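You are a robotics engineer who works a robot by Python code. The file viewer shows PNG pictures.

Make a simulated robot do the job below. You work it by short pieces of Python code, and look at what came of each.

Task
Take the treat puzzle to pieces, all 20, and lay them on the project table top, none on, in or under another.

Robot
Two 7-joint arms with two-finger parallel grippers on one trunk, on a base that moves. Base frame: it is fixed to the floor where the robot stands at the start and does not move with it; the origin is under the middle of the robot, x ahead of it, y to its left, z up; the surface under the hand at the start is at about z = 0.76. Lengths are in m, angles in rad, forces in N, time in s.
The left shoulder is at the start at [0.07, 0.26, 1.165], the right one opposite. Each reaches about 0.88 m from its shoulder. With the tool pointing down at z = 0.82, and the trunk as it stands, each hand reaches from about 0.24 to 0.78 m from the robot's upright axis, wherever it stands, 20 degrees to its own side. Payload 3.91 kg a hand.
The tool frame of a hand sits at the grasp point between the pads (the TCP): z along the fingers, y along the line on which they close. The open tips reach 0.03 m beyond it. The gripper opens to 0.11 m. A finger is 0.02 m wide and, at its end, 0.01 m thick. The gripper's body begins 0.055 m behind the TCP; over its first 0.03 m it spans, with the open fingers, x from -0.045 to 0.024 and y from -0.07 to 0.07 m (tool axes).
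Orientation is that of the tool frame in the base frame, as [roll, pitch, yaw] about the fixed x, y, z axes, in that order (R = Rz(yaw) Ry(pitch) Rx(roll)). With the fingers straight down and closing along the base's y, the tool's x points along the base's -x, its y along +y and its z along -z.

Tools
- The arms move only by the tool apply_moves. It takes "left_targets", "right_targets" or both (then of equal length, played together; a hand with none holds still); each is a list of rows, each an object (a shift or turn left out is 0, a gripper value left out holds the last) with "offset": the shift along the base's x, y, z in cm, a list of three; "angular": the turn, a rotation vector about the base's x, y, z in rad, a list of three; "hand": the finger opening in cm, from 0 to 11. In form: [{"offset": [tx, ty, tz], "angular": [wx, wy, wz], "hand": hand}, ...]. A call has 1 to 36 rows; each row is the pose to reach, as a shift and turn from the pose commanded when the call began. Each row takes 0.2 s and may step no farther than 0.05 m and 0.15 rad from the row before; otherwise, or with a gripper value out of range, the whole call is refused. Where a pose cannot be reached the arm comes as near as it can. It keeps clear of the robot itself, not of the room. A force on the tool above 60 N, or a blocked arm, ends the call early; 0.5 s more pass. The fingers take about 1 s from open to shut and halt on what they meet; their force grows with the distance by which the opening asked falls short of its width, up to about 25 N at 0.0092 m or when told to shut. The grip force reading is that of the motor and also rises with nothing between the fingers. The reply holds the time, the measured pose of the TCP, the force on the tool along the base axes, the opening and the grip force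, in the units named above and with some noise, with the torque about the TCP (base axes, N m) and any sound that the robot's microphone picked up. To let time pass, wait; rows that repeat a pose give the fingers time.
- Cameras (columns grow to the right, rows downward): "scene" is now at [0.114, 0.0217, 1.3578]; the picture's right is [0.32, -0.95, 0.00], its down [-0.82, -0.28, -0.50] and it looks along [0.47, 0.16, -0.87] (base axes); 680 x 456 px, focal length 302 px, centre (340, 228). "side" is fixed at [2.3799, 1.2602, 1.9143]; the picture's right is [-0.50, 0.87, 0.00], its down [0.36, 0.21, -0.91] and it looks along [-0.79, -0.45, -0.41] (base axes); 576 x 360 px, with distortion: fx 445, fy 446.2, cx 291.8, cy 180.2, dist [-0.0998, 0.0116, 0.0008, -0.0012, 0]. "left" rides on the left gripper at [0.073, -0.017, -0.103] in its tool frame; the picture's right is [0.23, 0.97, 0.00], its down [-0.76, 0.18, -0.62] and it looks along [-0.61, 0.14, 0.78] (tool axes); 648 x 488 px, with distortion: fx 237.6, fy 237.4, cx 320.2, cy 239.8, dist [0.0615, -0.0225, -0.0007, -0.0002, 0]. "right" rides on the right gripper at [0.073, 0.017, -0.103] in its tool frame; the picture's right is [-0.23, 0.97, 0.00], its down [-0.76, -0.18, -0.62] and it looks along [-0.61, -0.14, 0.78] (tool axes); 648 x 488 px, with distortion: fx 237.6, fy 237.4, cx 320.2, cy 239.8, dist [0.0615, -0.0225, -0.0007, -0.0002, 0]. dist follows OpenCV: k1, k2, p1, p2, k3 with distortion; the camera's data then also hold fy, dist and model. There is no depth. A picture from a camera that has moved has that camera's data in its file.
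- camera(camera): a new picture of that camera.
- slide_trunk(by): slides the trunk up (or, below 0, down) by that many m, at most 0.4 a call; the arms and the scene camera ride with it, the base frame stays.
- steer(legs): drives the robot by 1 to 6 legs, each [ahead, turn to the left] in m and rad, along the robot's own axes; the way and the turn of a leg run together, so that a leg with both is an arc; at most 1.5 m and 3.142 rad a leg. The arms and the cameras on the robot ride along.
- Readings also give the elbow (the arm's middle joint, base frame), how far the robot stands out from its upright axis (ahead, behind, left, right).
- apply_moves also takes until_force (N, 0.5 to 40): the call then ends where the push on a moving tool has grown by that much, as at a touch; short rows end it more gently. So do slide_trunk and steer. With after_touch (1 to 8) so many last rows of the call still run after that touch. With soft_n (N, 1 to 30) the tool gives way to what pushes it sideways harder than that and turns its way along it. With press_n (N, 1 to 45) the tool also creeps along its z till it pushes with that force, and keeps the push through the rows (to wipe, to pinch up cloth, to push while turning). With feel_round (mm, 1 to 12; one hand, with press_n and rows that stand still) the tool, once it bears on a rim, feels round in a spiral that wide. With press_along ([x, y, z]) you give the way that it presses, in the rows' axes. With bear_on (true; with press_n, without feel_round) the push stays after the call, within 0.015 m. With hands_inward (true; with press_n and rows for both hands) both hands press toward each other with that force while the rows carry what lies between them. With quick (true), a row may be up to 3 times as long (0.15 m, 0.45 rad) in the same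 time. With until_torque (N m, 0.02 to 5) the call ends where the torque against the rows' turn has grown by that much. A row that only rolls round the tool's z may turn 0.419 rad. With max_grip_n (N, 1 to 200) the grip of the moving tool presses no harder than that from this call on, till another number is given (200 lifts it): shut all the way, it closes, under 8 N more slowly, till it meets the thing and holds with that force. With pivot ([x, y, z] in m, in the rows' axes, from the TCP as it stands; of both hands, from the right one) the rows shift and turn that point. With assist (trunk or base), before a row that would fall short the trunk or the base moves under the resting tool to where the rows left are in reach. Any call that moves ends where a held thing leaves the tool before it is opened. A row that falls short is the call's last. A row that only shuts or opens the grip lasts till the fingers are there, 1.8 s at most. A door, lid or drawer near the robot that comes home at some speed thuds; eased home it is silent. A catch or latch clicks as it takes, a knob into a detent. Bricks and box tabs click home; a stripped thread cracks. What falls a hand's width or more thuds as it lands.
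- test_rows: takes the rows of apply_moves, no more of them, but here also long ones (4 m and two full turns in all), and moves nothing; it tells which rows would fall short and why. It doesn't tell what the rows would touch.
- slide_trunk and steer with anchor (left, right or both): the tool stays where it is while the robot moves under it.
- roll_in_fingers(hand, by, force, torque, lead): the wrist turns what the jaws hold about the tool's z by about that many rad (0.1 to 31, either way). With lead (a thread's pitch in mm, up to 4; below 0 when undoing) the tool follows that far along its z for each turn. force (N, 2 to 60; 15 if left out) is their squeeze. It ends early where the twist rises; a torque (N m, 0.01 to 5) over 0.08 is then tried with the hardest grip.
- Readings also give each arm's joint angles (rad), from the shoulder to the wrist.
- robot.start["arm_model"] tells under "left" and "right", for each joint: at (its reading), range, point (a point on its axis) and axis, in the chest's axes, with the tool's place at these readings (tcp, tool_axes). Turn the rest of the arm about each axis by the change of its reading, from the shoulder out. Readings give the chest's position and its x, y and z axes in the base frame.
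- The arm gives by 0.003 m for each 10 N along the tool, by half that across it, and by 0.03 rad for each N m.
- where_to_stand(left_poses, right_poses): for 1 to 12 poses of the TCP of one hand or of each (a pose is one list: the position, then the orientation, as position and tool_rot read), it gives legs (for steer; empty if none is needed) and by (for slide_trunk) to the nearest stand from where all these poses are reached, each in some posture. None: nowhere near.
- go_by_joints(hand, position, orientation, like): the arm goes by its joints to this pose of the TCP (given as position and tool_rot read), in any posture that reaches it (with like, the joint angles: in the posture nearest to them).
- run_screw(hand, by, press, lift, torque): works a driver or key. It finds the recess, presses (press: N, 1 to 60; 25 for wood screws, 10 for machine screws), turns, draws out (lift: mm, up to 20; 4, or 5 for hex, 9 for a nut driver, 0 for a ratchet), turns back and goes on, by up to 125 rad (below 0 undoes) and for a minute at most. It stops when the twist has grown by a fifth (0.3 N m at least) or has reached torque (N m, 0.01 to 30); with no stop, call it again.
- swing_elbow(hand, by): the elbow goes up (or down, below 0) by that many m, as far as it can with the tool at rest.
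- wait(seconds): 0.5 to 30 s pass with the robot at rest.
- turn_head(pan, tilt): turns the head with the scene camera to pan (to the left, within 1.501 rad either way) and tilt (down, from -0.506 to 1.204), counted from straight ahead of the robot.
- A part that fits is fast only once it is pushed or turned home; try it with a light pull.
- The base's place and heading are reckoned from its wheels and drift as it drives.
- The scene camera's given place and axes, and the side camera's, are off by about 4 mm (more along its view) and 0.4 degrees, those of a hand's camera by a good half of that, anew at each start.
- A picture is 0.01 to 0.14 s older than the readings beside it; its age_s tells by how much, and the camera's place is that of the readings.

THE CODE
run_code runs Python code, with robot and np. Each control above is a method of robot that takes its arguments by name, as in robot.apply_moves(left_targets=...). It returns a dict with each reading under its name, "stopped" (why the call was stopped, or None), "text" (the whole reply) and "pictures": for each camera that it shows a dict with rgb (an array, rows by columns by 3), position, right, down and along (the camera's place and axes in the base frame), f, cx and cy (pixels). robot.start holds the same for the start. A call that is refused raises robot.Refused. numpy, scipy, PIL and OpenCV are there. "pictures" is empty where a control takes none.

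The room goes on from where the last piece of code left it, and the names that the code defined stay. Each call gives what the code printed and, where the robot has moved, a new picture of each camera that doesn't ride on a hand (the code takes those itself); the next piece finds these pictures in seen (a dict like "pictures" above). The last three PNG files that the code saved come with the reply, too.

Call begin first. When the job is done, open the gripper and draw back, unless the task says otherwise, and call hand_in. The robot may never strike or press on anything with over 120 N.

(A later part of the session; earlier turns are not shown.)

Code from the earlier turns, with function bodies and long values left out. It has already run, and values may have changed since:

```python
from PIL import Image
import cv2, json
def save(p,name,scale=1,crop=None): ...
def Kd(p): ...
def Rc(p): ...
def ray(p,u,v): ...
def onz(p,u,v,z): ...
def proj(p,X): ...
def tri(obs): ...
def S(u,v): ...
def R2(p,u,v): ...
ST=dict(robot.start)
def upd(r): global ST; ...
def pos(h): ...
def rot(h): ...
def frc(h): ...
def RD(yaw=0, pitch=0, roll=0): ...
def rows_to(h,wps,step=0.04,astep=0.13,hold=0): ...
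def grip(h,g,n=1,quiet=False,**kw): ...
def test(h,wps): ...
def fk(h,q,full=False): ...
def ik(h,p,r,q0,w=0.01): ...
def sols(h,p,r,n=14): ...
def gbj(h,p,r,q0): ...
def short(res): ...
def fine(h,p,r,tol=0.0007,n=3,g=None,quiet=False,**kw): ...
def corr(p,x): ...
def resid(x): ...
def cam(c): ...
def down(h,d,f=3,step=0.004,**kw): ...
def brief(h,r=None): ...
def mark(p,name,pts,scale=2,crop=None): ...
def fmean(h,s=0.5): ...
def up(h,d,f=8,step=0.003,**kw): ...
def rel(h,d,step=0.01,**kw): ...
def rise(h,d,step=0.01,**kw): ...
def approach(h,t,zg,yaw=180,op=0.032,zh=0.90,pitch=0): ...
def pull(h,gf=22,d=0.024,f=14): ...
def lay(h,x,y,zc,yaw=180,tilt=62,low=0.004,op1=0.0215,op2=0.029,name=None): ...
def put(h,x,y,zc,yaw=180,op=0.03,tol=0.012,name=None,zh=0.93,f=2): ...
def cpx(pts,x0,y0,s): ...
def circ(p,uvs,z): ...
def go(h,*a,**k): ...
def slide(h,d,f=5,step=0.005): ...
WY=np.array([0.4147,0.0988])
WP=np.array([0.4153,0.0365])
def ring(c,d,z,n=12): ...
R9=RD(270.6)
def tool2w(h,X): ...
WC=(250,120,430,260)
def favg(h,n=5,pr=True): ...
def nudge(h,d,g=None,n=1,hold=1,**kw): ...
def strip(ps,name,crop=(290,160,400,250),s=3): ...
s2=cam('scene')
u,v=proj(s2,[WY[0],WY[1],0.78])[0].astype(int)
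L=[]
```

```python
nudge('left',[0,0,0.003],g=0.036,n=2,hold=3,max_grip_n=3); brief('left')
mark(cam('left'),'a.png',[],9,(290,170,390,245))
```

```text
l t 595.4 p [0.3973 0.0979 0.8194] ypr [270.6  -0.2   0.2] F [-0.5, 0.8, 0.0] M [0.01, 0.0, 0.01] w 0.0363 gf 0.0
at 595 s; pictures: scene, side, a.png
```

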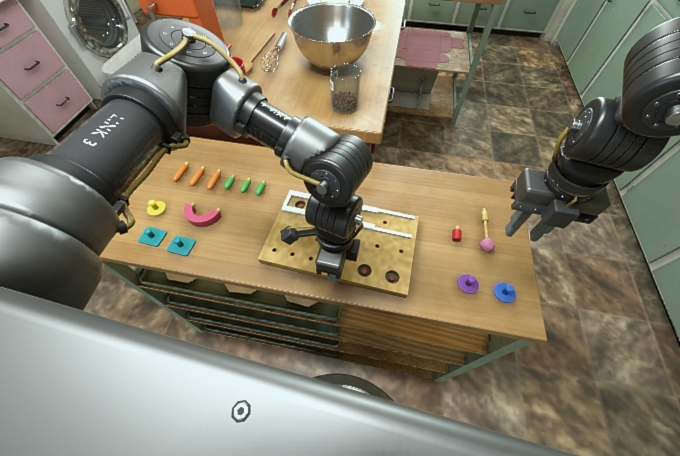

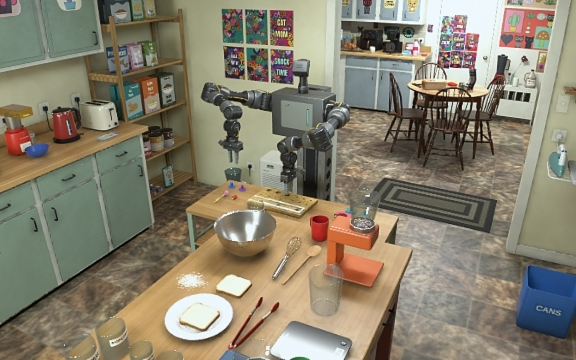

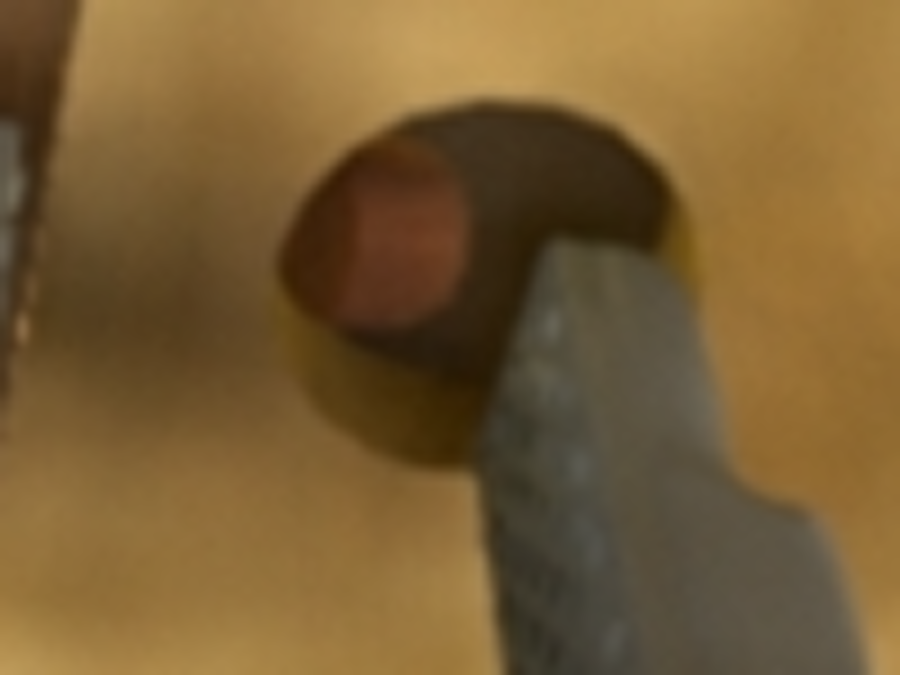

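```python
res=down('left',0.023,2,0.001)
L=[cam('left')]
if pos('left')[2]<0.802:
    nudge('left',[-0.0005,0,0.0])
    grip('left',0.0,n=2,max_grip_n=3); favg('left',2); L.append(cam('left'))
    for i in range(4):
        nudge('left',[0,0,0.0025],n=3,hold=1); brief('left'); L.append(cam('left'))
strip(L,'a.png',(270,160,390,250))
```

```text
l t 600.3 p [0.3966 0.0978 0.8008] ypr [270.6  -0.2   0.2] F [0.6, -0.7, 0.4] M [0.0, -0.02, -0.03] w 0.0363 gf 0.0 STOP: stopped in row 22 (left hand): the force on the tool changed by as much as was asked; the commanded pose now l
l t 606.3 p [0.3952 0.0978 0.7996] ypr [270.5  -0.1  -0.3] F [-5.4, 0.6, 0.4] M [0.06, 0.0, -0.07] w 0.0269 gf 3.0 
  avg F [-4.5   1.3   1.05] M [ 0.015  0.035 -0.09 ] p [0.3952 0.0978 0.7996] w 0.0269 gf 2.5
l t 608.8 p [0.3956 0.0965 0.8029] ypr [270.5  -0.1  -0.2] F [-3.6, -0.3, -3.2] M [0.04, 0.06, -0.06] w 0.027 gf 3.0 
l t 609.9 p [0.3968 0.0981 0.8035] ypr [270.8  -0.1  -0.2] F [-2.5, 1.2, -3.2] M [0.02, 0.02, -0.07] w 0.0271 gf 3.3 
l t 611.2 p [0.3964 0.0978 0.8064] ypr [270.8  -0.1  -0.2] F [-2.4, -0.8, -2.8] M [0.01, 0.02, -0.07] w 0.0271 gf 3.0 
l t 612.4 p [0.396  0.0972 0.8091] ypr [270.8  -0.2  -0.3] F [-4.4, 0.4, -2.8] M [0.03, 0.07, -0.04] w 0.0271 gf 2.7
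at 613 s; pictures: scene, side, a.png
```

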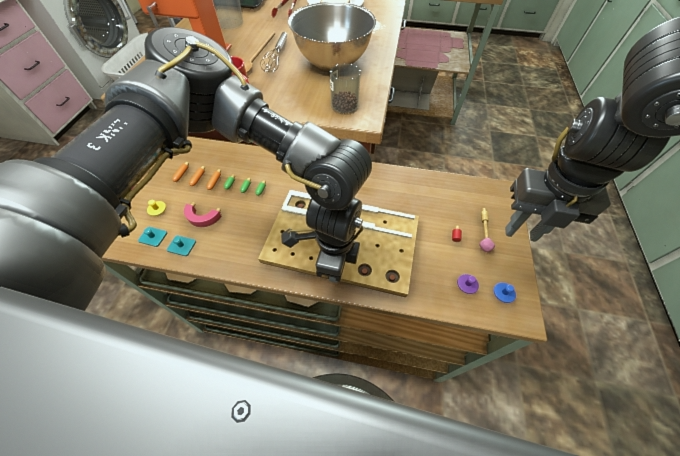

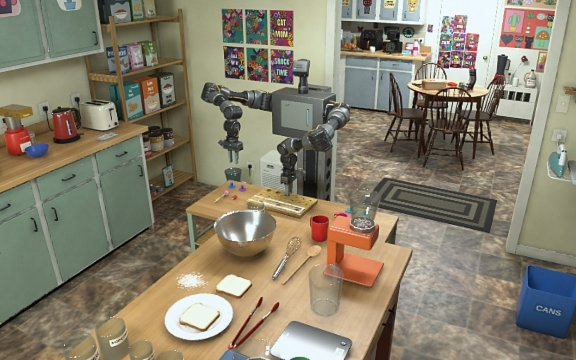

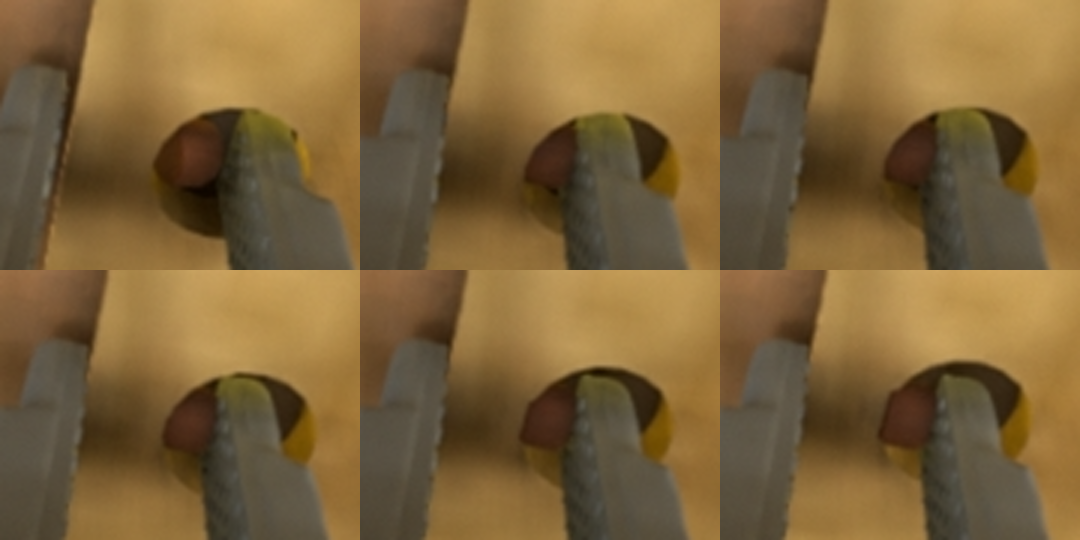

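```python
L=[]
nudge('left',[-0.0005,0,0.002],n=2,hold=2); brief('left'); L.append(cam('left'))
for i in range(8):
    nudge('left',[0,0,0.001],hold=2); brief('left'); L.append(cam('left'))
    if ST['left_grip_width']<0.023: break
upd(robot.wait(seconds=1.5)); brief('left'); L.append(cam('left'))
strip(L,'a.png',(270,160,390,250))
```

```text
l t 615.5 p [0.3964 0.0985 0.8123] ypr [270.8  -0.1  -0.1] F [-0.4, 0.4, -2.4] M [-0.01, 0.01, -0.08] w 0.0271 gf 2.6 
l t 616.5 p [0.3957 0.0969 0.8139] ypr [270.8  -0.1  -0.1] F [-0.9, 0.1, -1.5] M [0.0, 0.0, -0.02] w 0.0273 gf 3.4 
l t 617.5 p [0.3976 0.0984 0.8137] ypr [270.8  -0.1  -0.1] F [-0.6, 1.0, -0.9] M [0.0, 0.01, -0.04] w 0.0272 gf 4.3 
l t 619.0 p [0.3992 0.0993 0.8152] ypr [270.9  -0.1   0.3] F [3.9, -0.9, -0.5] M [-0.01, -0.1, -0.02] w 0.0211 gf 1.8 
l t 620.8 p [0.3991 0.0993 0.8154] ypr [270.9  -0.2   0.4] F [4.1, -0.7, 0.3] M [0.0, -0.16, -0.01] w 0.0214 gf 2.2
at 621 s; pictures: scene, side, a.png
```

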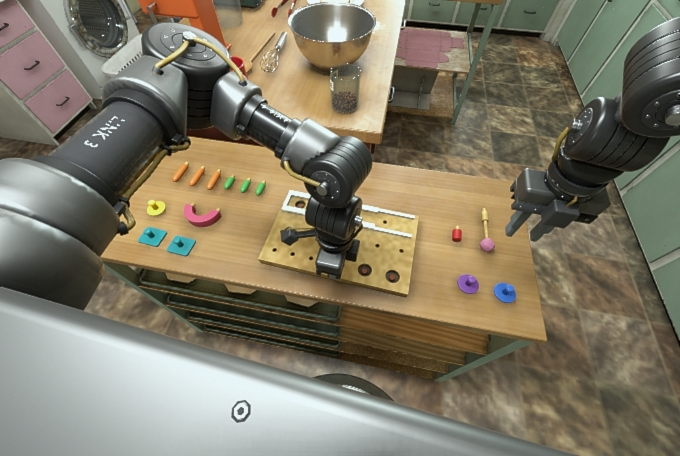

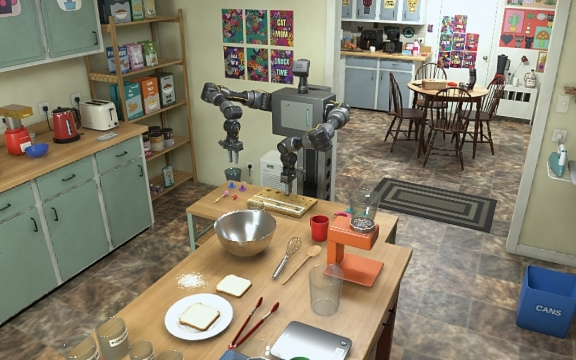

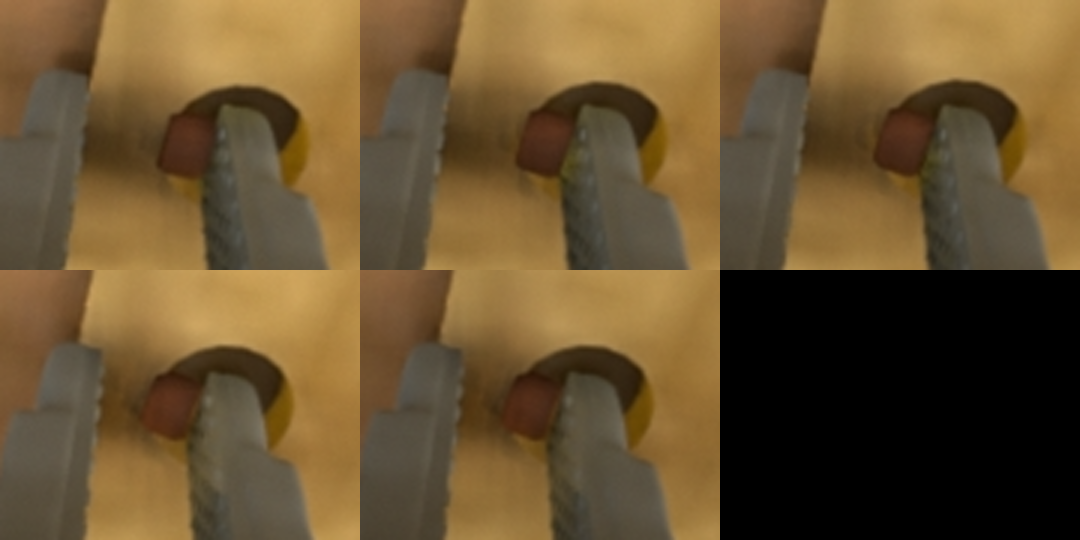

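```python
L=[]
for i in range(5):
    nudge('left',[-0.0003,0,0.0007],hold=2); brief('left'); L.append(cam('left'))
    if ST['left_grip_width']<0.017: break
upd(robot.wait(seconds=1.5)); brief('left'); L.append(cam('left'))
strip(L,'a.png',(270,160,390,250))
```

```text
l t 623.8 p [0.3991 0.0993 0.8154] ypr [270.9  -0.2   0.4] F [4.2, 0.6, 0.3] M [0.05, -0.13, 0.0] w 0.0213 gf 2.0 
l t 624.7 p [0.3983 0.0979 0.8169] ypr [270.9  -0.2   0.4] F [4.3, 1.5, 1.5] M [0.02, -0.15, 0.0] w 0.0212 gf 1.6 
l t 625.7 p [0.3981 0.0978 0.8172] ypr [270.9  -0.2   0.5] F [4.9, 0.8, 1.3] M [0.03, -0.15, 0.0] w 0.0215 gf 3.3 
l t 626.6 p [0.3982 0.0977 0.8184] ypr [270.9  -0.2   0.5] F [4.7, 1.0, 3.0] M [0.03, -0.18, 0.02] w 0.0212 gf 2.2 
l t 627.5 p [0.3966 0.0984 0.8193] ypr [270.9  -0.2   0.5] F [5.1, 0.1, 2.9] M [-0.01, -0.17, -0.01] w 0.0214 gf 2.4 
l t 629.3 p [0.3966 0.0985 0.8194] ypr [270.9  -0.3   0.5] F [4.8, -1.2, 3.2] M [-0.03, -0.19, -0.01] w 0.0214 gf 2.5
at 630 s; pictures: scene, side, a.png
```

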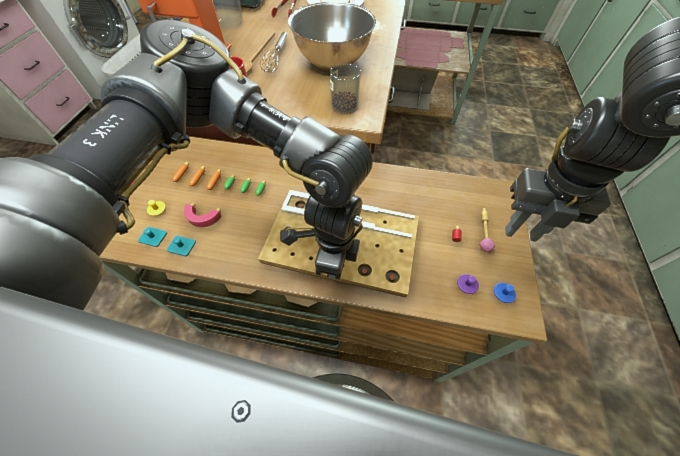

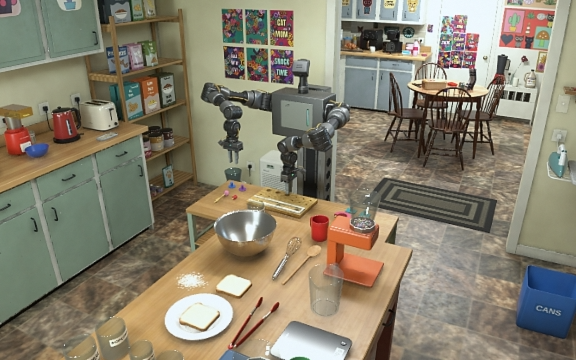

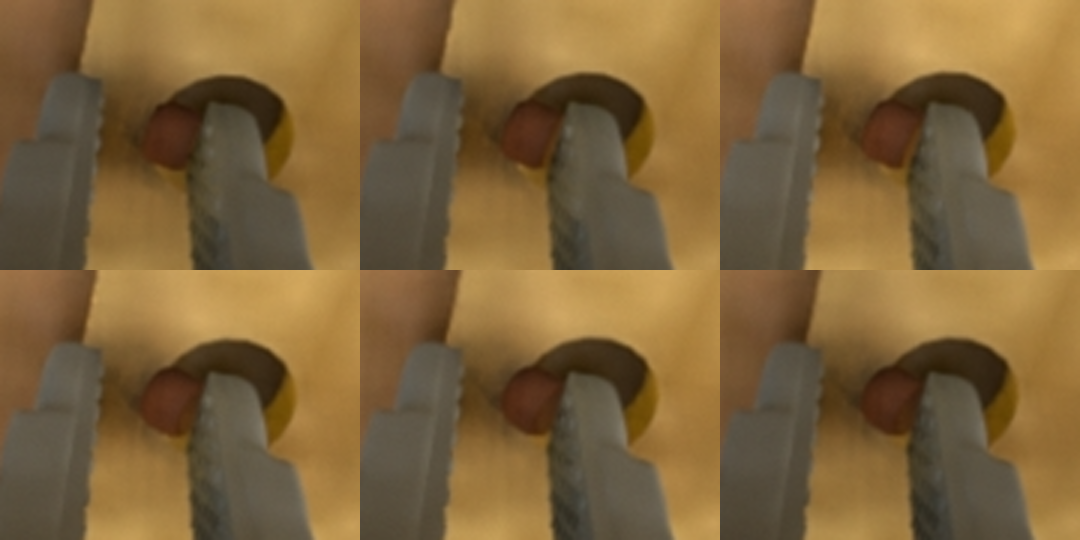

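```python
L=[]
for i in range(8):
    nudge('left',[-0.0003,0,0.0007],hold=2); brief('left'); L.append(cam('left'))
    if ST['left_grip_width']<0.013: break
upd(robot.wait(seconds=1.5)); brief('left'); L.append(cam('left'))
strip(L,'a.png',(270,160,390,250))
```

```text
l t 632.2 p [0.3965 0.0986 0.8194] ypr [270.9  -0.3   0.5] F [4.7, -1.2, 3.1] M [0.0, -0.17, -0.01] w 0.0214 gf 2.1 
l t 633.2 p [0.3959 0.0987 0.8217] ypr [270.9  -0.2   0.5] F [4.0, 1.6, 3.5] M [0.06, -0.16, -0.03] w 0.0213 gf 2.5 
l t 634.8 p [0.3958 0.0996 0.823 ] ypr [270.6  -0.1   0.4] F [5.0, 0.3, 6.8] M [0.01, -0.17, -0.01] w 0.0171 gf 2.2 
l t 636.5 p [0.3949 0.0989 0.8231] ypr [270.7  -0.2   0.4] F [2.5, 0.7, 8.9] M [0.07, -0.11, -0.03] w 0.0034 gf 1.8 
l t 638.0 p [0.3949 0.0989 0.8231] ypr [270.6  -0.2   0.3] F [3.0, 1.2, 9.1] M [0.06, -0.07, 0.01] w 0.0034 gf 1.6
at 638 s; pictures: scene, side, a.png
```

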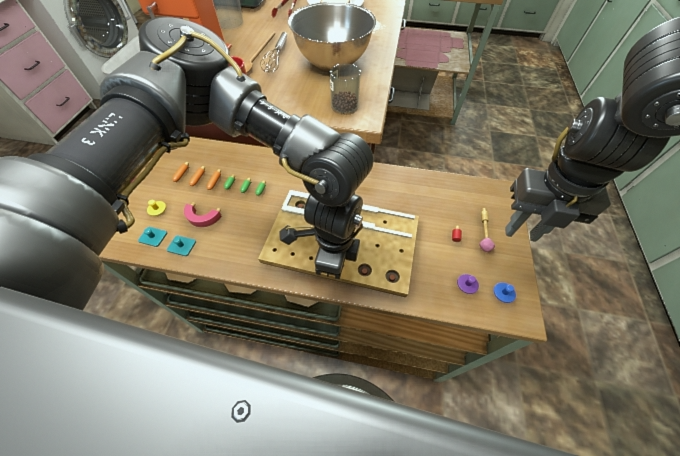

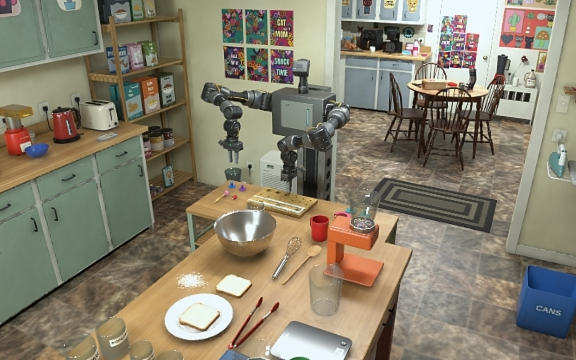

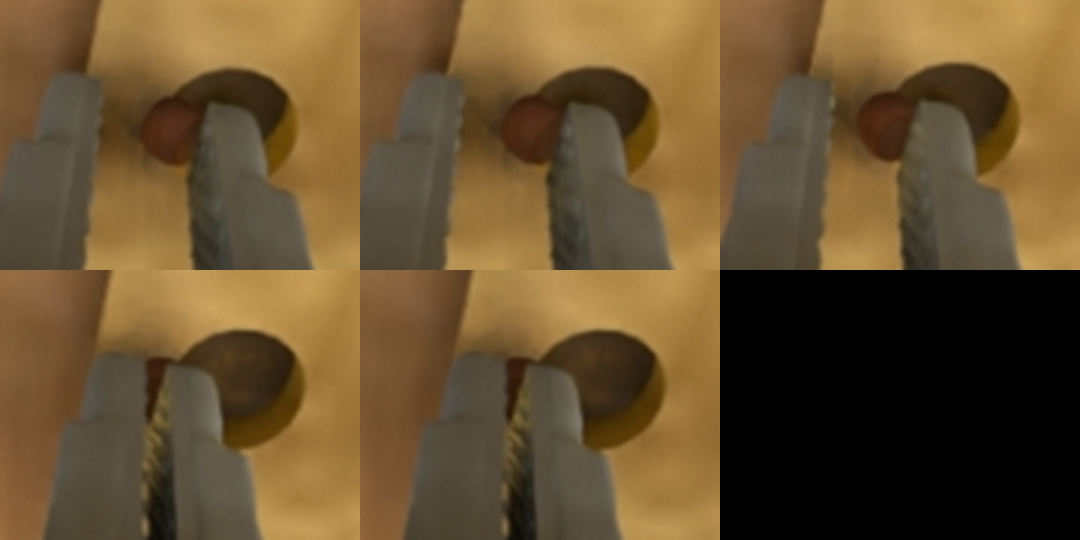

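```python
nudge('left',[0,0,0.007],n=4,hold=1); grip('left',0.026,n=3)
p1=cam('left'); mark(p1,'a.png',[],9,(270,160,370,235))
```

```text
l t 640.4 p [0.394  0.0985 0.8287] ypr [270.7  -0.1   0.1] F [0.3, -0.1, -0.5] M [0.0, 0.03, 0.04] w 0.0259 gf 0.1
at 640 s; pictures: scene, side, a.png
```

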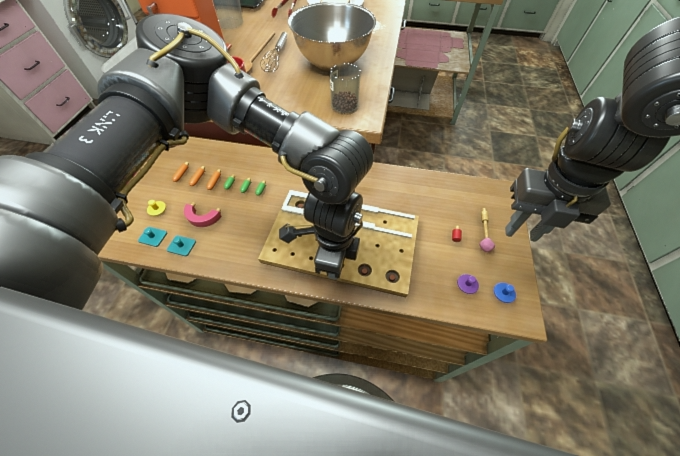

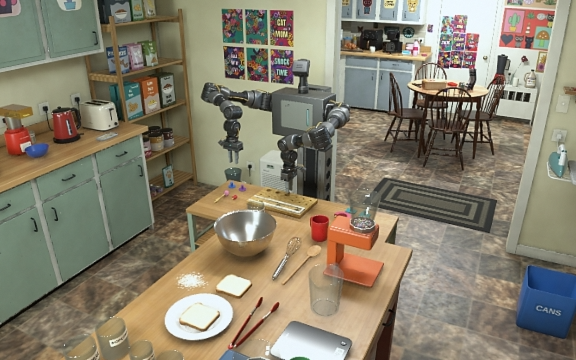

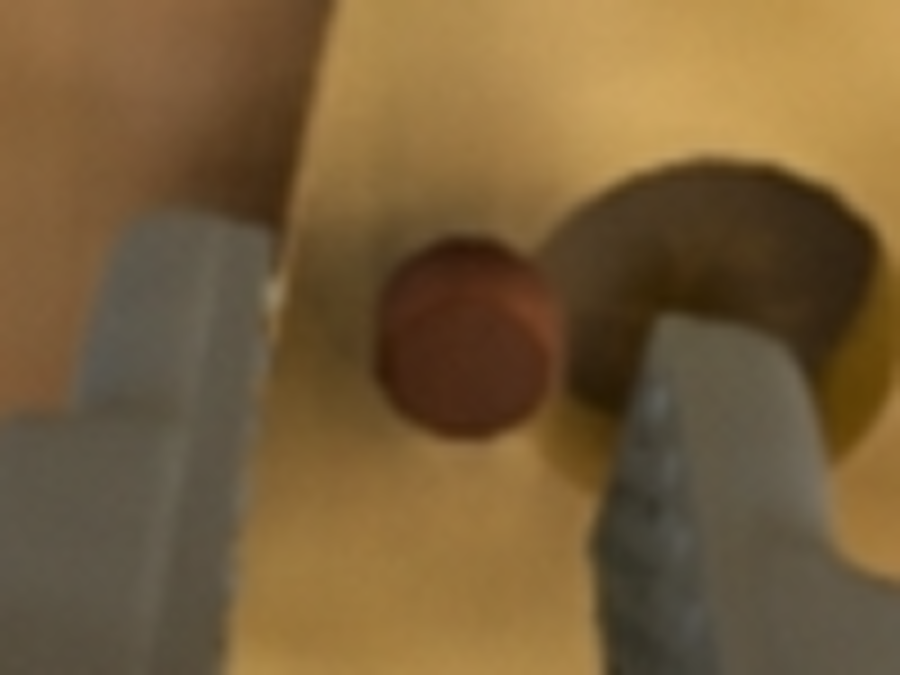

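```python
nudge('left',[0.0005,0,-(pos('left')[2]-0.8168)],n=4,hold=1); brief('left')
grip('left',0.0,n=2,max_grip_n=7); upd(robot.wait(seconds=0.5)); brief('left')
assert 0.009<ST['left_grip_width']<0.016
rise('left',0.02,0.005); mark(cam('left'),'a.png',[],5,WC); rise('left',0.04,0.02)
put('left',0.50,0.375,0.793,yaw=270.6,op=0.024,zh=0.88,name='b.png')
```

```text
l t 641.6 p [0.3934 0.098  0.8161] ypr [270.7  -0.1   0. ] F [0.1, 0.1, 0.2] M [-0.01, -0.01, -0.03] w 0.0259 gf 0.1 
l t 643.2 p [0.3935 0.0978 0.8157] ypr [270.7  -0.1   0. ] F [0.5, -1.2, 0.6] M [0.01, 0.0, 0.0] w 0.0135 gf 6.4 
l t 643.7 p [0.3935 0.0979 0.8157] ypr [270.7  -0.1   0. ] F [-0.2, 0.6, -0.2] M [0.01, 0.0, 0.01] w 0.0135 gf 6.1 
l t 652.1 p [0.4995 0.3755 0.7907] ypr [270.6   0.1   0.3] F [0.0, 0.8, 0.0] M [0.0, 0.04, 0.01] w 0.0135 gf 6.2 STOP: stopped in row 13 (left hand): the force on the tool changed by as much as was asked; the commanded pose now l
at 656 s; pictures: scene, side, a.png, b.png
```

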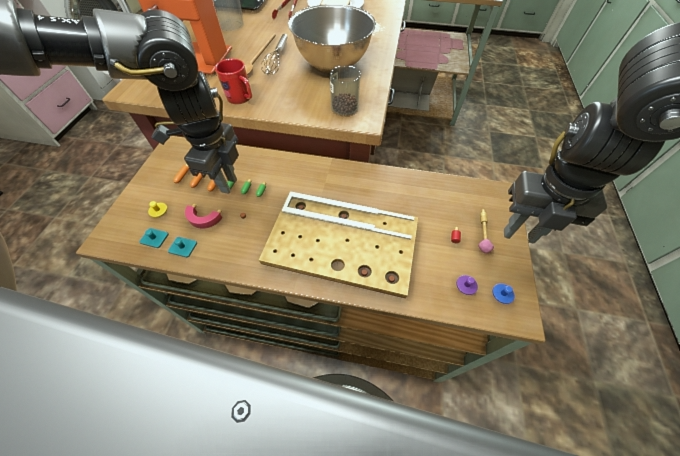

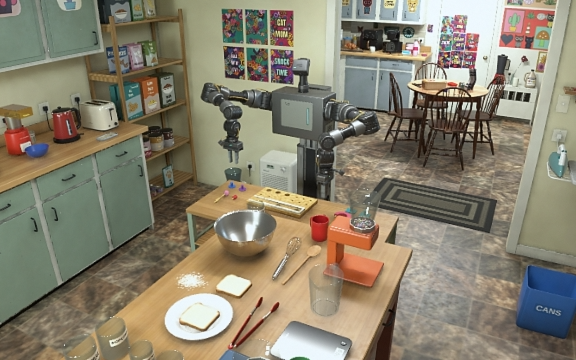

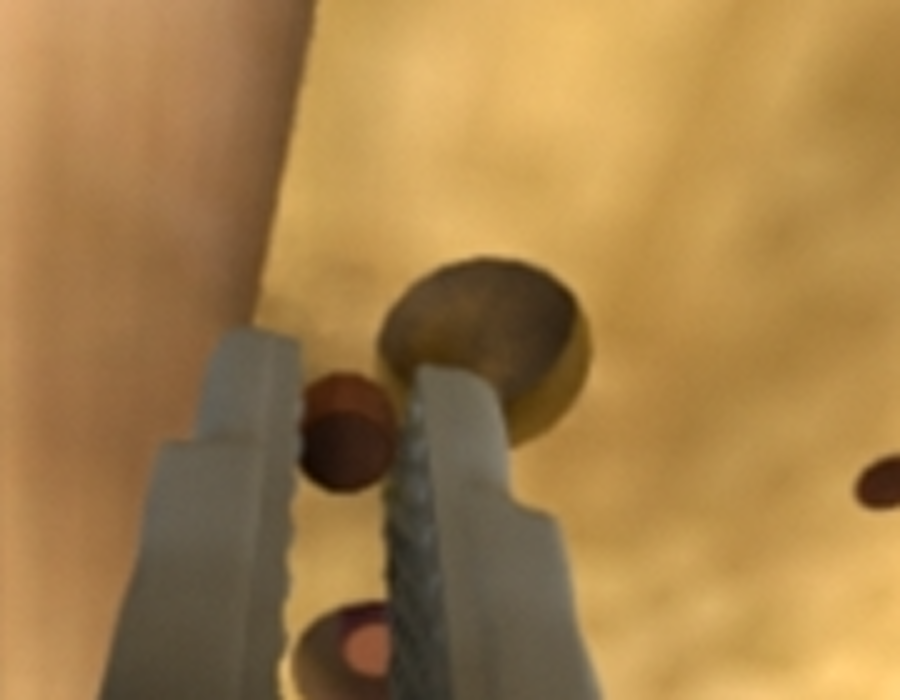

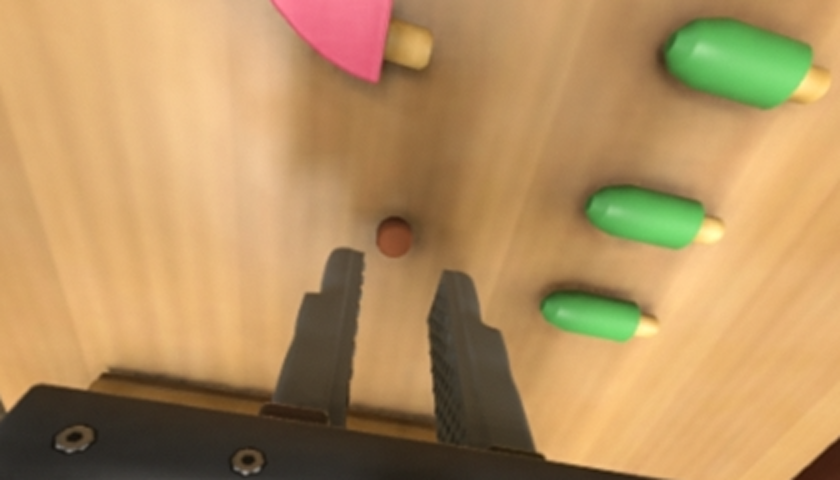

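```python
SC=(270,160,390,250)
def over(W):
    go('left',[W[0]-0.0245,W[1],0.88],R9,0.045,astep=0.12,quiet=True)
    fine('left',[W[0]-0.0245,W[1],0.825],R9,n=2)
def drag(w0=0.045,w1=0.029):
    grip('left',w0,n=2,quiet=True)
    res=down('left',pos('left')[2]-0.805,2,0.001)
    assert res['stopped'] and pos('left')[2]<0.812
    nudge('left',[0,0,-0.0007],hold=2)
    L=[cam('left')]
    rows=[{'hand':100*(w0+(w1-w0)*i/4)} for i in (1,2,3,4)]
    upd(robot.apply_moves(left_targets=rows+[rows[-1]]*2,max_grip_n=10)); brief('left'); L.append(cam('left'))
    nudge('left',[0,0,0.006],n=2); grip('left',0.050,n=3,quiet=True); L.append(cam('left'))
    return L
over(WP)
L=drag(); L+=drag(0.044,0.028)
strip(L,'a.png',SC)
```

```text
l t 660.1 p [0.3909 0.0369 0.8247] ypr [270.6   0.2  -0.2] F [0.2, -0.4, 0.2] M [0.01, -0.02, -0.02] w 0.0446 gf 0.0 
l t 664.6 p [0.3933 0.0367 0.8101] ypr [270.6   0.1  -0.2] F [-0.3, -0.3, -0.5] M [0.01, -0.01, 0.0] w 0.0446 gf 0.0 STOP: stopped in row 18 (left hand): the force on the tool changed by as much as was asked; the commanded pose now l
l t 666.6 p [0.3927 0.0374 0.8094] ypr [270.8   0.   -0.2] F [-0.3, 0.9, 1.7] M [-0.01, -0.03, -0.02] w 0.0283 gf 0.0 
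l t 672.3 p [0.3943 0.0363 0.8088] ypr [270.8   0.   -0.2] F [0.2, 0.1, 2.0] M [-0.05, -0.03, 0.02] w 0.0449 gf 0.2 STOP: stopped in row 8 (left hand): the force on the tool changed by as much as was asked; the commanded pose now li
l t 675.3 p [0.3944 0.0364 0.8084] ypr [270.7  -0.1   0.1] F [2.3, 1.1, 3.2] M [0.0, -0.09, 0.05] w 0.0291 gf 1.4
at 677 s; pictures: scene, side, a.png
```

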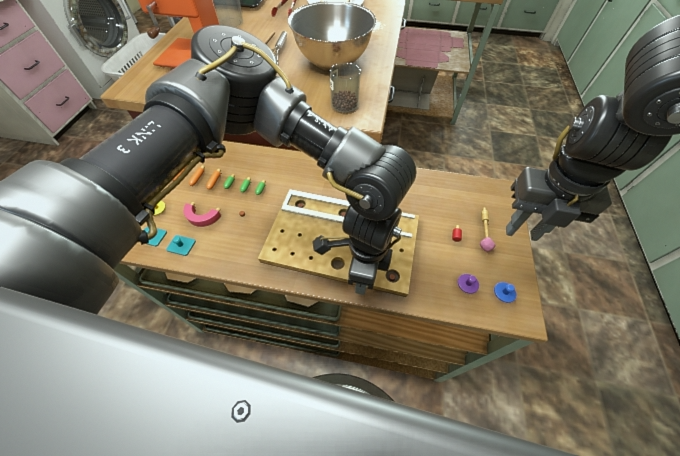

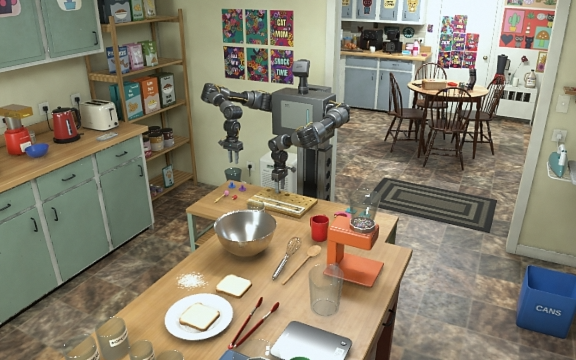

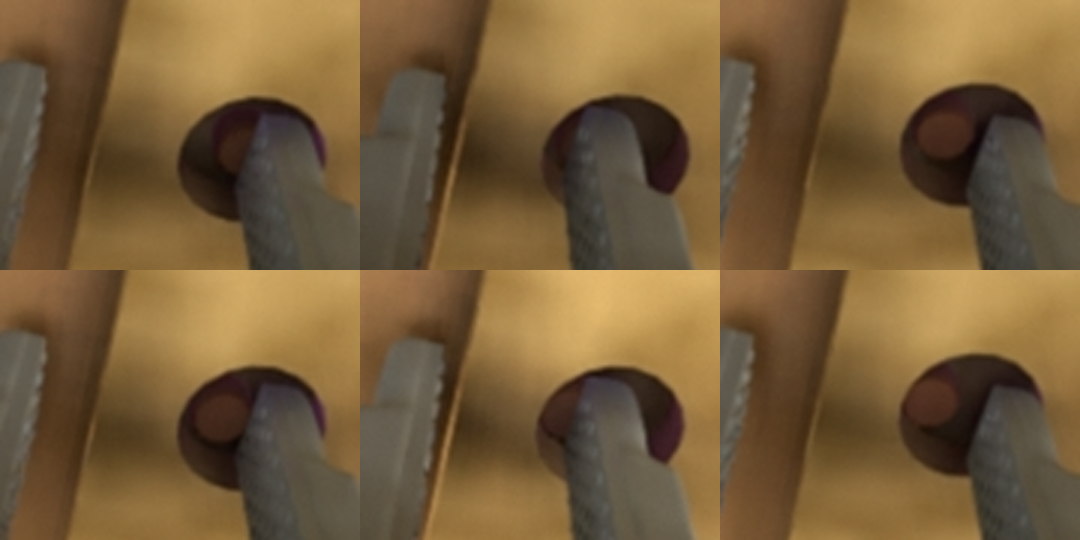

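```python
def insert():
    res=down('left',pos('left')[2]-0.796,2,0.001)
    assert res['stopped'] and pos('left')[2]<0.803
def pinch():
    grip('left',0.0,n=2,max_grip_n=3,quiet=True); f,m=favg('left',2)
    if abs(f[0])>1.5:
        nudge('left',[f[0]*0.0002,0,0]); favg('left',2)
nudge('left',[0.0055,0,0],g=0.035,n=3,hold=2); brief('left'); L=[cam('left')]
insert(); L.append(cam('left'))
pinch(); L.append(cam('left'))
for i in range(3):
    nudge('left',[0,0,0.0035],n=4,hold=1); brief('left'); L.append(cam('left'))
strip(L,'a.png',SC)
```

```text
l t 678.4 p [0.3981 0.0374 0.8159] ypr [270.8   0.   -0.3] F [0.0, 0.2, 0.0] M [0.0, -0.04, 0.01] w 0.0348 gf 0.1 
l t 682.4 p [0.3982 0.0366 0.7999] ypr [270.8   0.   -0.2] F [0.0, -0.8, 0.1] M [-0.01, 0.02, 0.02] w 0.0351 gf 0.0 STOP: stopped in row 17 (left hand): the force on the tool changed by as much as was asked; the commanded pose now l
  avg F [-0.15  1.35  0.3 ] M [ 0.01 -0.02 -0.03] p [0.3989 0.0383 0.8001] w 0.0311 gf 1.5
l t 690.5 p [0.3981 0.0376 0.8024] ypr [270.8   0.   -0.1] F [2.3, 1.3, -2.4] M [0.02, -0.06, -0.04] w 0.0313 gf 2.7 
l t 691.9 p [0.3992 0.0374 0.8061] ypr [270.8  -0.1  -0. ] F [2.9, 0.8, -1.0] M [0.03, -0.13, -0.05] w 0.032 gf 3.4 
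l t 693.3 p [0.3975 0.0367 0.8108] ypr [270.5   0.1  -0.1] F [0.8, 0.8, -2.3] M [0.01, -0.08, -0.05] w 0.0322 gf 4.6
at 694 s; pictures: scene, side, a.png
```

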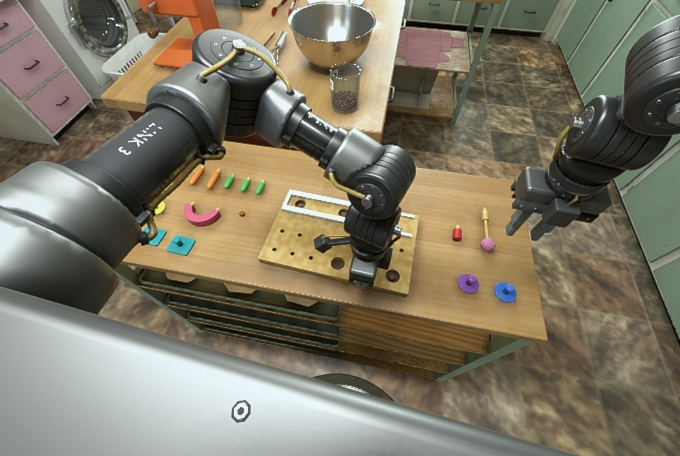

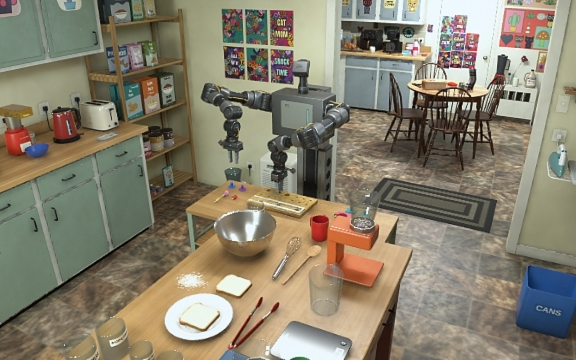

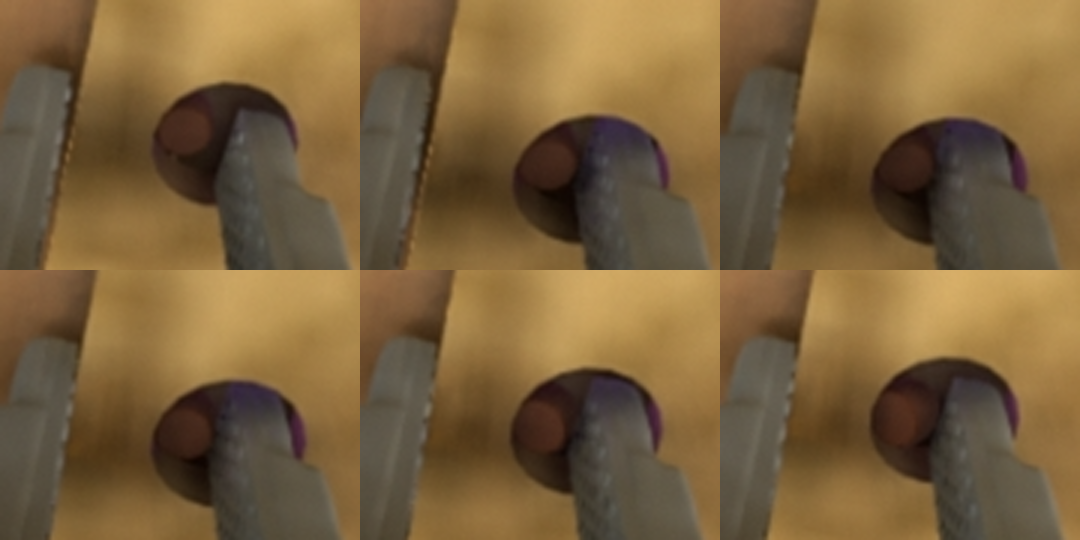

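```python
L=[]
for i in range(8):
    nudge('left',[0,0,0.001],hold=2); brief('left'); L.append(cam('left'))
    if ST['left_grip_width']<0.026: break
nudge('left',[0,0,0.003],g=0.035,n=2,hold=3); brief('left'); L.append(cam('left'))
strip(L,'a.png',SC)
```

```text
l t 696.2 p [0.3986 0.0374 0.8114] ypr [270.5   0.1  -0.1] F [-0.4, -0.3, -2.7] M [0.01, -0.06, -0.05] w 0.0322 gf 4.3 
l t 697.1 p [0.3986 0.0374 0.8115] ypr [270.5   0.1  -0.2] F [-0.8, -0.1, -1.7] M [0.04, -0.02, 0.0] w 0.0322 gf 4.8 
l t 698.1 p [0.3998 0.0387 0.8149] ypr [270.5   0.1  -0.2] F [-1.2, 0.0, 0.6] M [-0.02, 0.0, -0.04] w 0.0315 gf 3.8 
l t 699.4 p [0.3983 0.0371 0.816 ] ypr [270.8  -0.1   0.2] F [4.4, -0.4, 0.5] M [0.01, -0.14, 0.0] w 0.0284 gf 2.1 
l t 701.3 p [0.3968 0.0386 0.8157] ypr [270.6   0.   -0.2] F [0.2, 0.0, 0.3] M [0.0, -0.03, -0.01] w 0.0126 gf 0.0 
l t 702.7 p [0.3987 0.0374 0.8194] ypr [270.6   0.   -0.3] F [0.5, 0.6, 0.0] M [-0.02, 0.01, 0.03] w 0.0351 gf 0.0
at 703 s; pictures: scene, side, a.png
```

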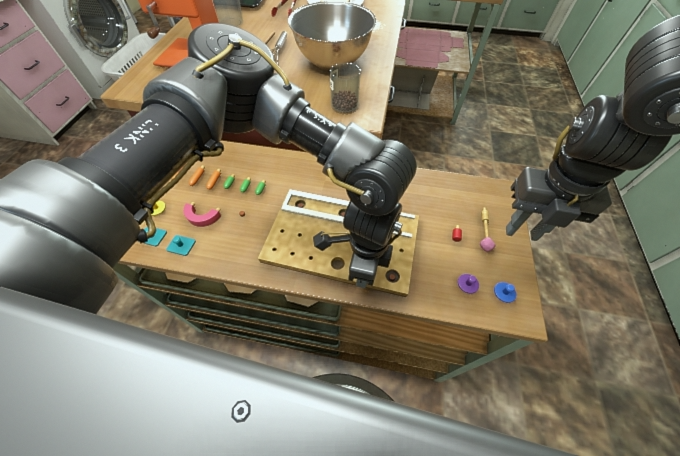

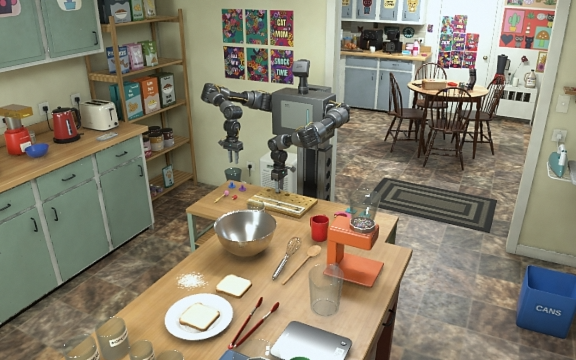

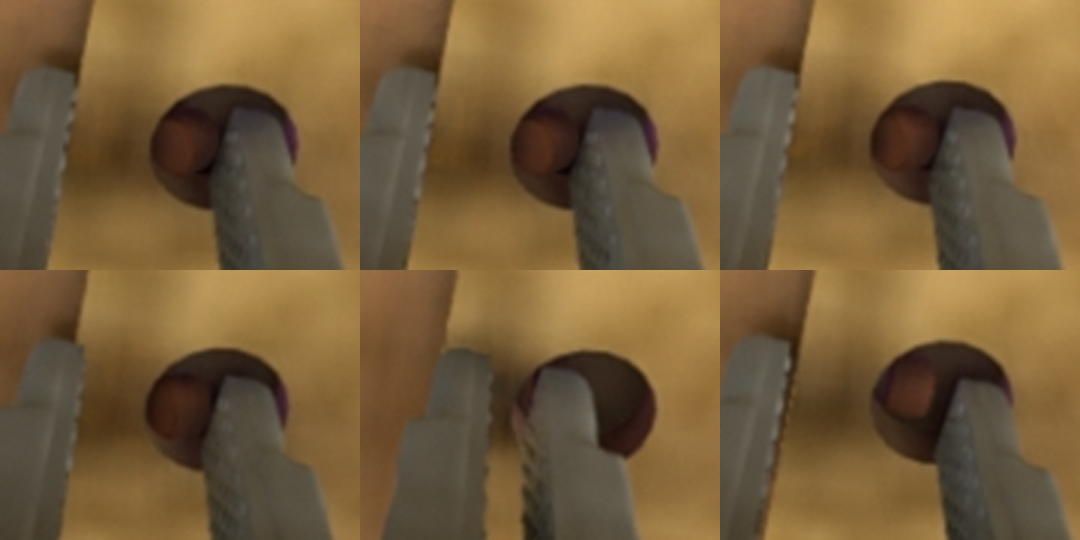

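```python
insert(); L=[cam('left')]
nudge('left',[-0.0015,0,0.0]); pinch(); L.append(cam('left'))
for i in range(4):
    nudge('left',[0,0,0.003],n=3,hold=1); brief('left'); L.append(cam('left'))
strip(L,'a.png',SC)
```

```text
l t 707.6 p [0.398  0.0366 0.8   ] ypr [270.6   0.   -0.2] F [0.8, 0.3, 0.6] M [-0.02, 0.0, 0.0] w 0.0351 gf 0.0 STOP: stopped in row 22 (left hand): the force on the tool changed by as much as was asked; the commanded pose now l
  avg F [-2.8   0.65 -0.45] M [-0.005  0.025 -0.045] p [0.3957 0.0377 0.8   ] w 0.0272 gf 1.8
  avg F [-1.15  0.35  0.3 ] M [ 0.005  0.01  -0.065] p [0.3956 0.0377 0.8   ] w 0.0269 gf 2.2
l t 718.0 p [0.3965 0.0359 0.8034] ypr [270.6   0.1  -0.2] F [-0.4, -0.2, -3.3] M [-0.02, -0.03, -0.05] w 0.0271 gf 2.8 
l t 719.1 p [0.3959 0.037  0.8057] ypr [270.6   0.1  -0.1] F [1.0, 0.6, -1.6] M [0.03, 0.0, -0.01] w 0.027 gf 2.4 
l t 720.3 p [0.3972 0.0375 0.8087] ypr [270.6   0.1  -0.2] F [-0.2, 0.9, -1.7] M [0.04, 0.01, -0.02] w 0.027 gf 2.4 
l t 721.5 p [0.3968 0.0378 0.8122] ypr [270.6   0.1  -0.2] F [-1.0, 0.5, -2.1] M [0.02, -0.03, -0.04] w 0.027 gf 1.8
at 722 s; pictures: scene, side, a.png
```

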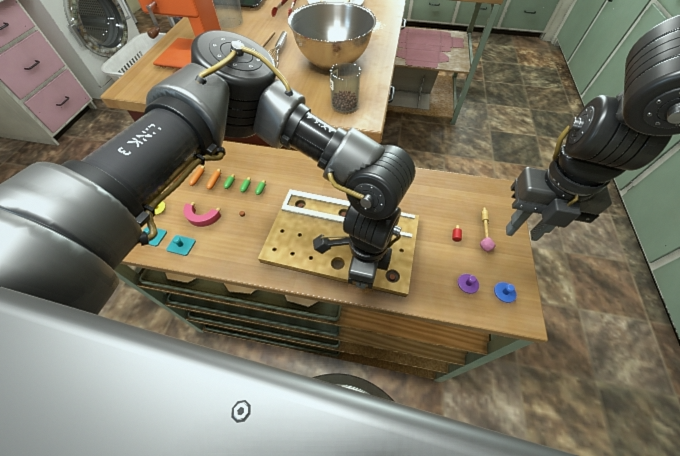

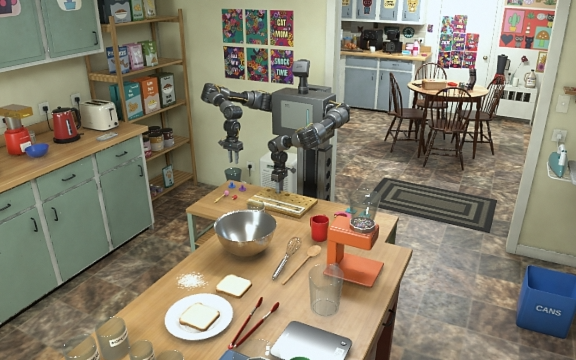

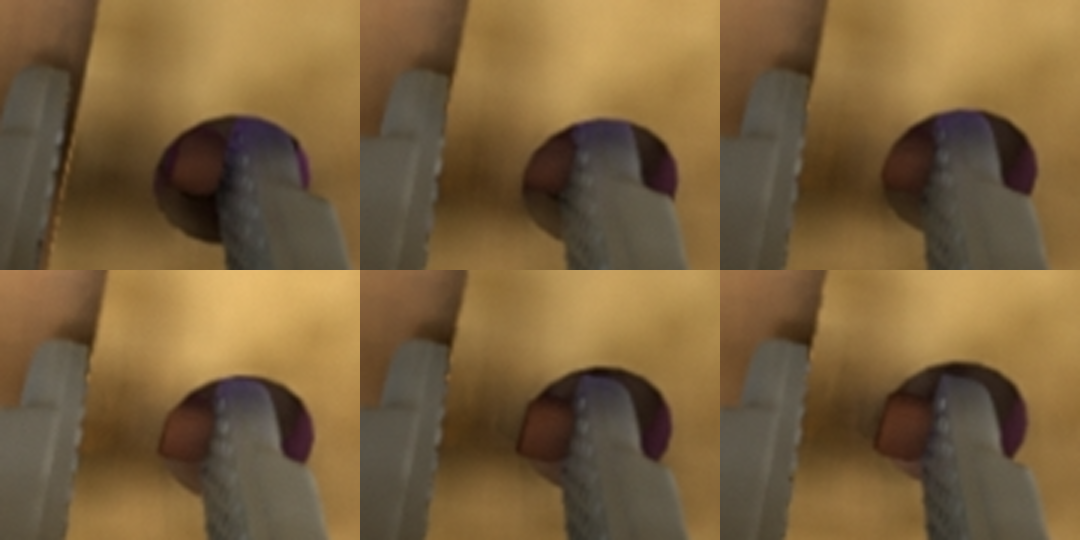

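```python
def overrim():
    L=[]
    for i in range(5):
        if ST['left_grip_width']<0.0245: break
        nudge('left',[0,0,0.001],hold=2); brief('left')
    L.append(cam('left'))
    for i in range(14):
        nudge('left',[-0.0003,0,0.0007],hold=2); brief('left')
        if i%3==2: L.append(cam('left'))
        if ST['left_grip_width']<0.0155: break
    upd(robot.wait(seconds=1.5)); brief('left'); L.append(cam('left'))
    return L
L=overrim()
strip(L,'a.png',SC)
```

```text
l t 724.4 p [0.3952 0.0373 0.8138] ypr [270.6   0.1  -0.2] F [0.1, -0.1, -1.2] M [0.04, -0.01, -0.01] w 0.0272 gf 2.5 
l t 725.2 p [0.3961 0.0375 0.8143] ypr [270.6   0.1  -0.3] F [-0.9, 1.1, 1.1] M [0.0, 0.02, -0.01] w 0.0272 gf 3.4 
l t 726.6 p [0.3982 0.0376 0.8144] ypr [270.8  -0.2   0.4] F [3.6, -0.7, -0.1] M [0.01, -0.13, 0.02] w 0.0216 gf 1.9 
l t 727.6 p [0.3982 0.0368 0.8164] ypr [270.8  -0.2   0.4] F [4.6, -0.2, 0.6] M [-0.02, -0.14, 0.01] w 0.0216 gf 2.0 
l t 728.4 p [0.3979 0.0366 0.8168] ypr [270.8  -0.1   0.5] F [4.8, 0.6, 1.7] M [0.02, -0.16, 0.0] w 0.0218 gf 2.9 
l t 729.2 p [0.3979 0.037  0.8165] ypr [270.8   0.2   0.4] F [5.2, 1.3, 1.5] M [0.02, -0.18, 0.0] w 0.0218 gf 2.4 
l t 730.2 p [0.3969 0.036  0.8174] ypr [270.8   0.1   0.5] F [5.4, 0.3, 3.0] M [-0.01, -0.23, 0.01] w 0.022 gf 3.0 
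l t 731.7 p [0.3947 0.0363 0.8192] ypr [270.8   0.3  -0.1] F [-0.4, 0.6, 1.1] M [-0.02, 0.04, -0.02] w 0.0136 gf 4.2 
l t 733.2 p [0.3948 0.0363 0.8192] ypr [270.8   0.3  -0.1] F [0.0, 0.2, 2.1] M [-0.04, 0.0, -0.02] w 0.0136 gf 4.8
at 733 s; pictures: scene, side, a.png
```

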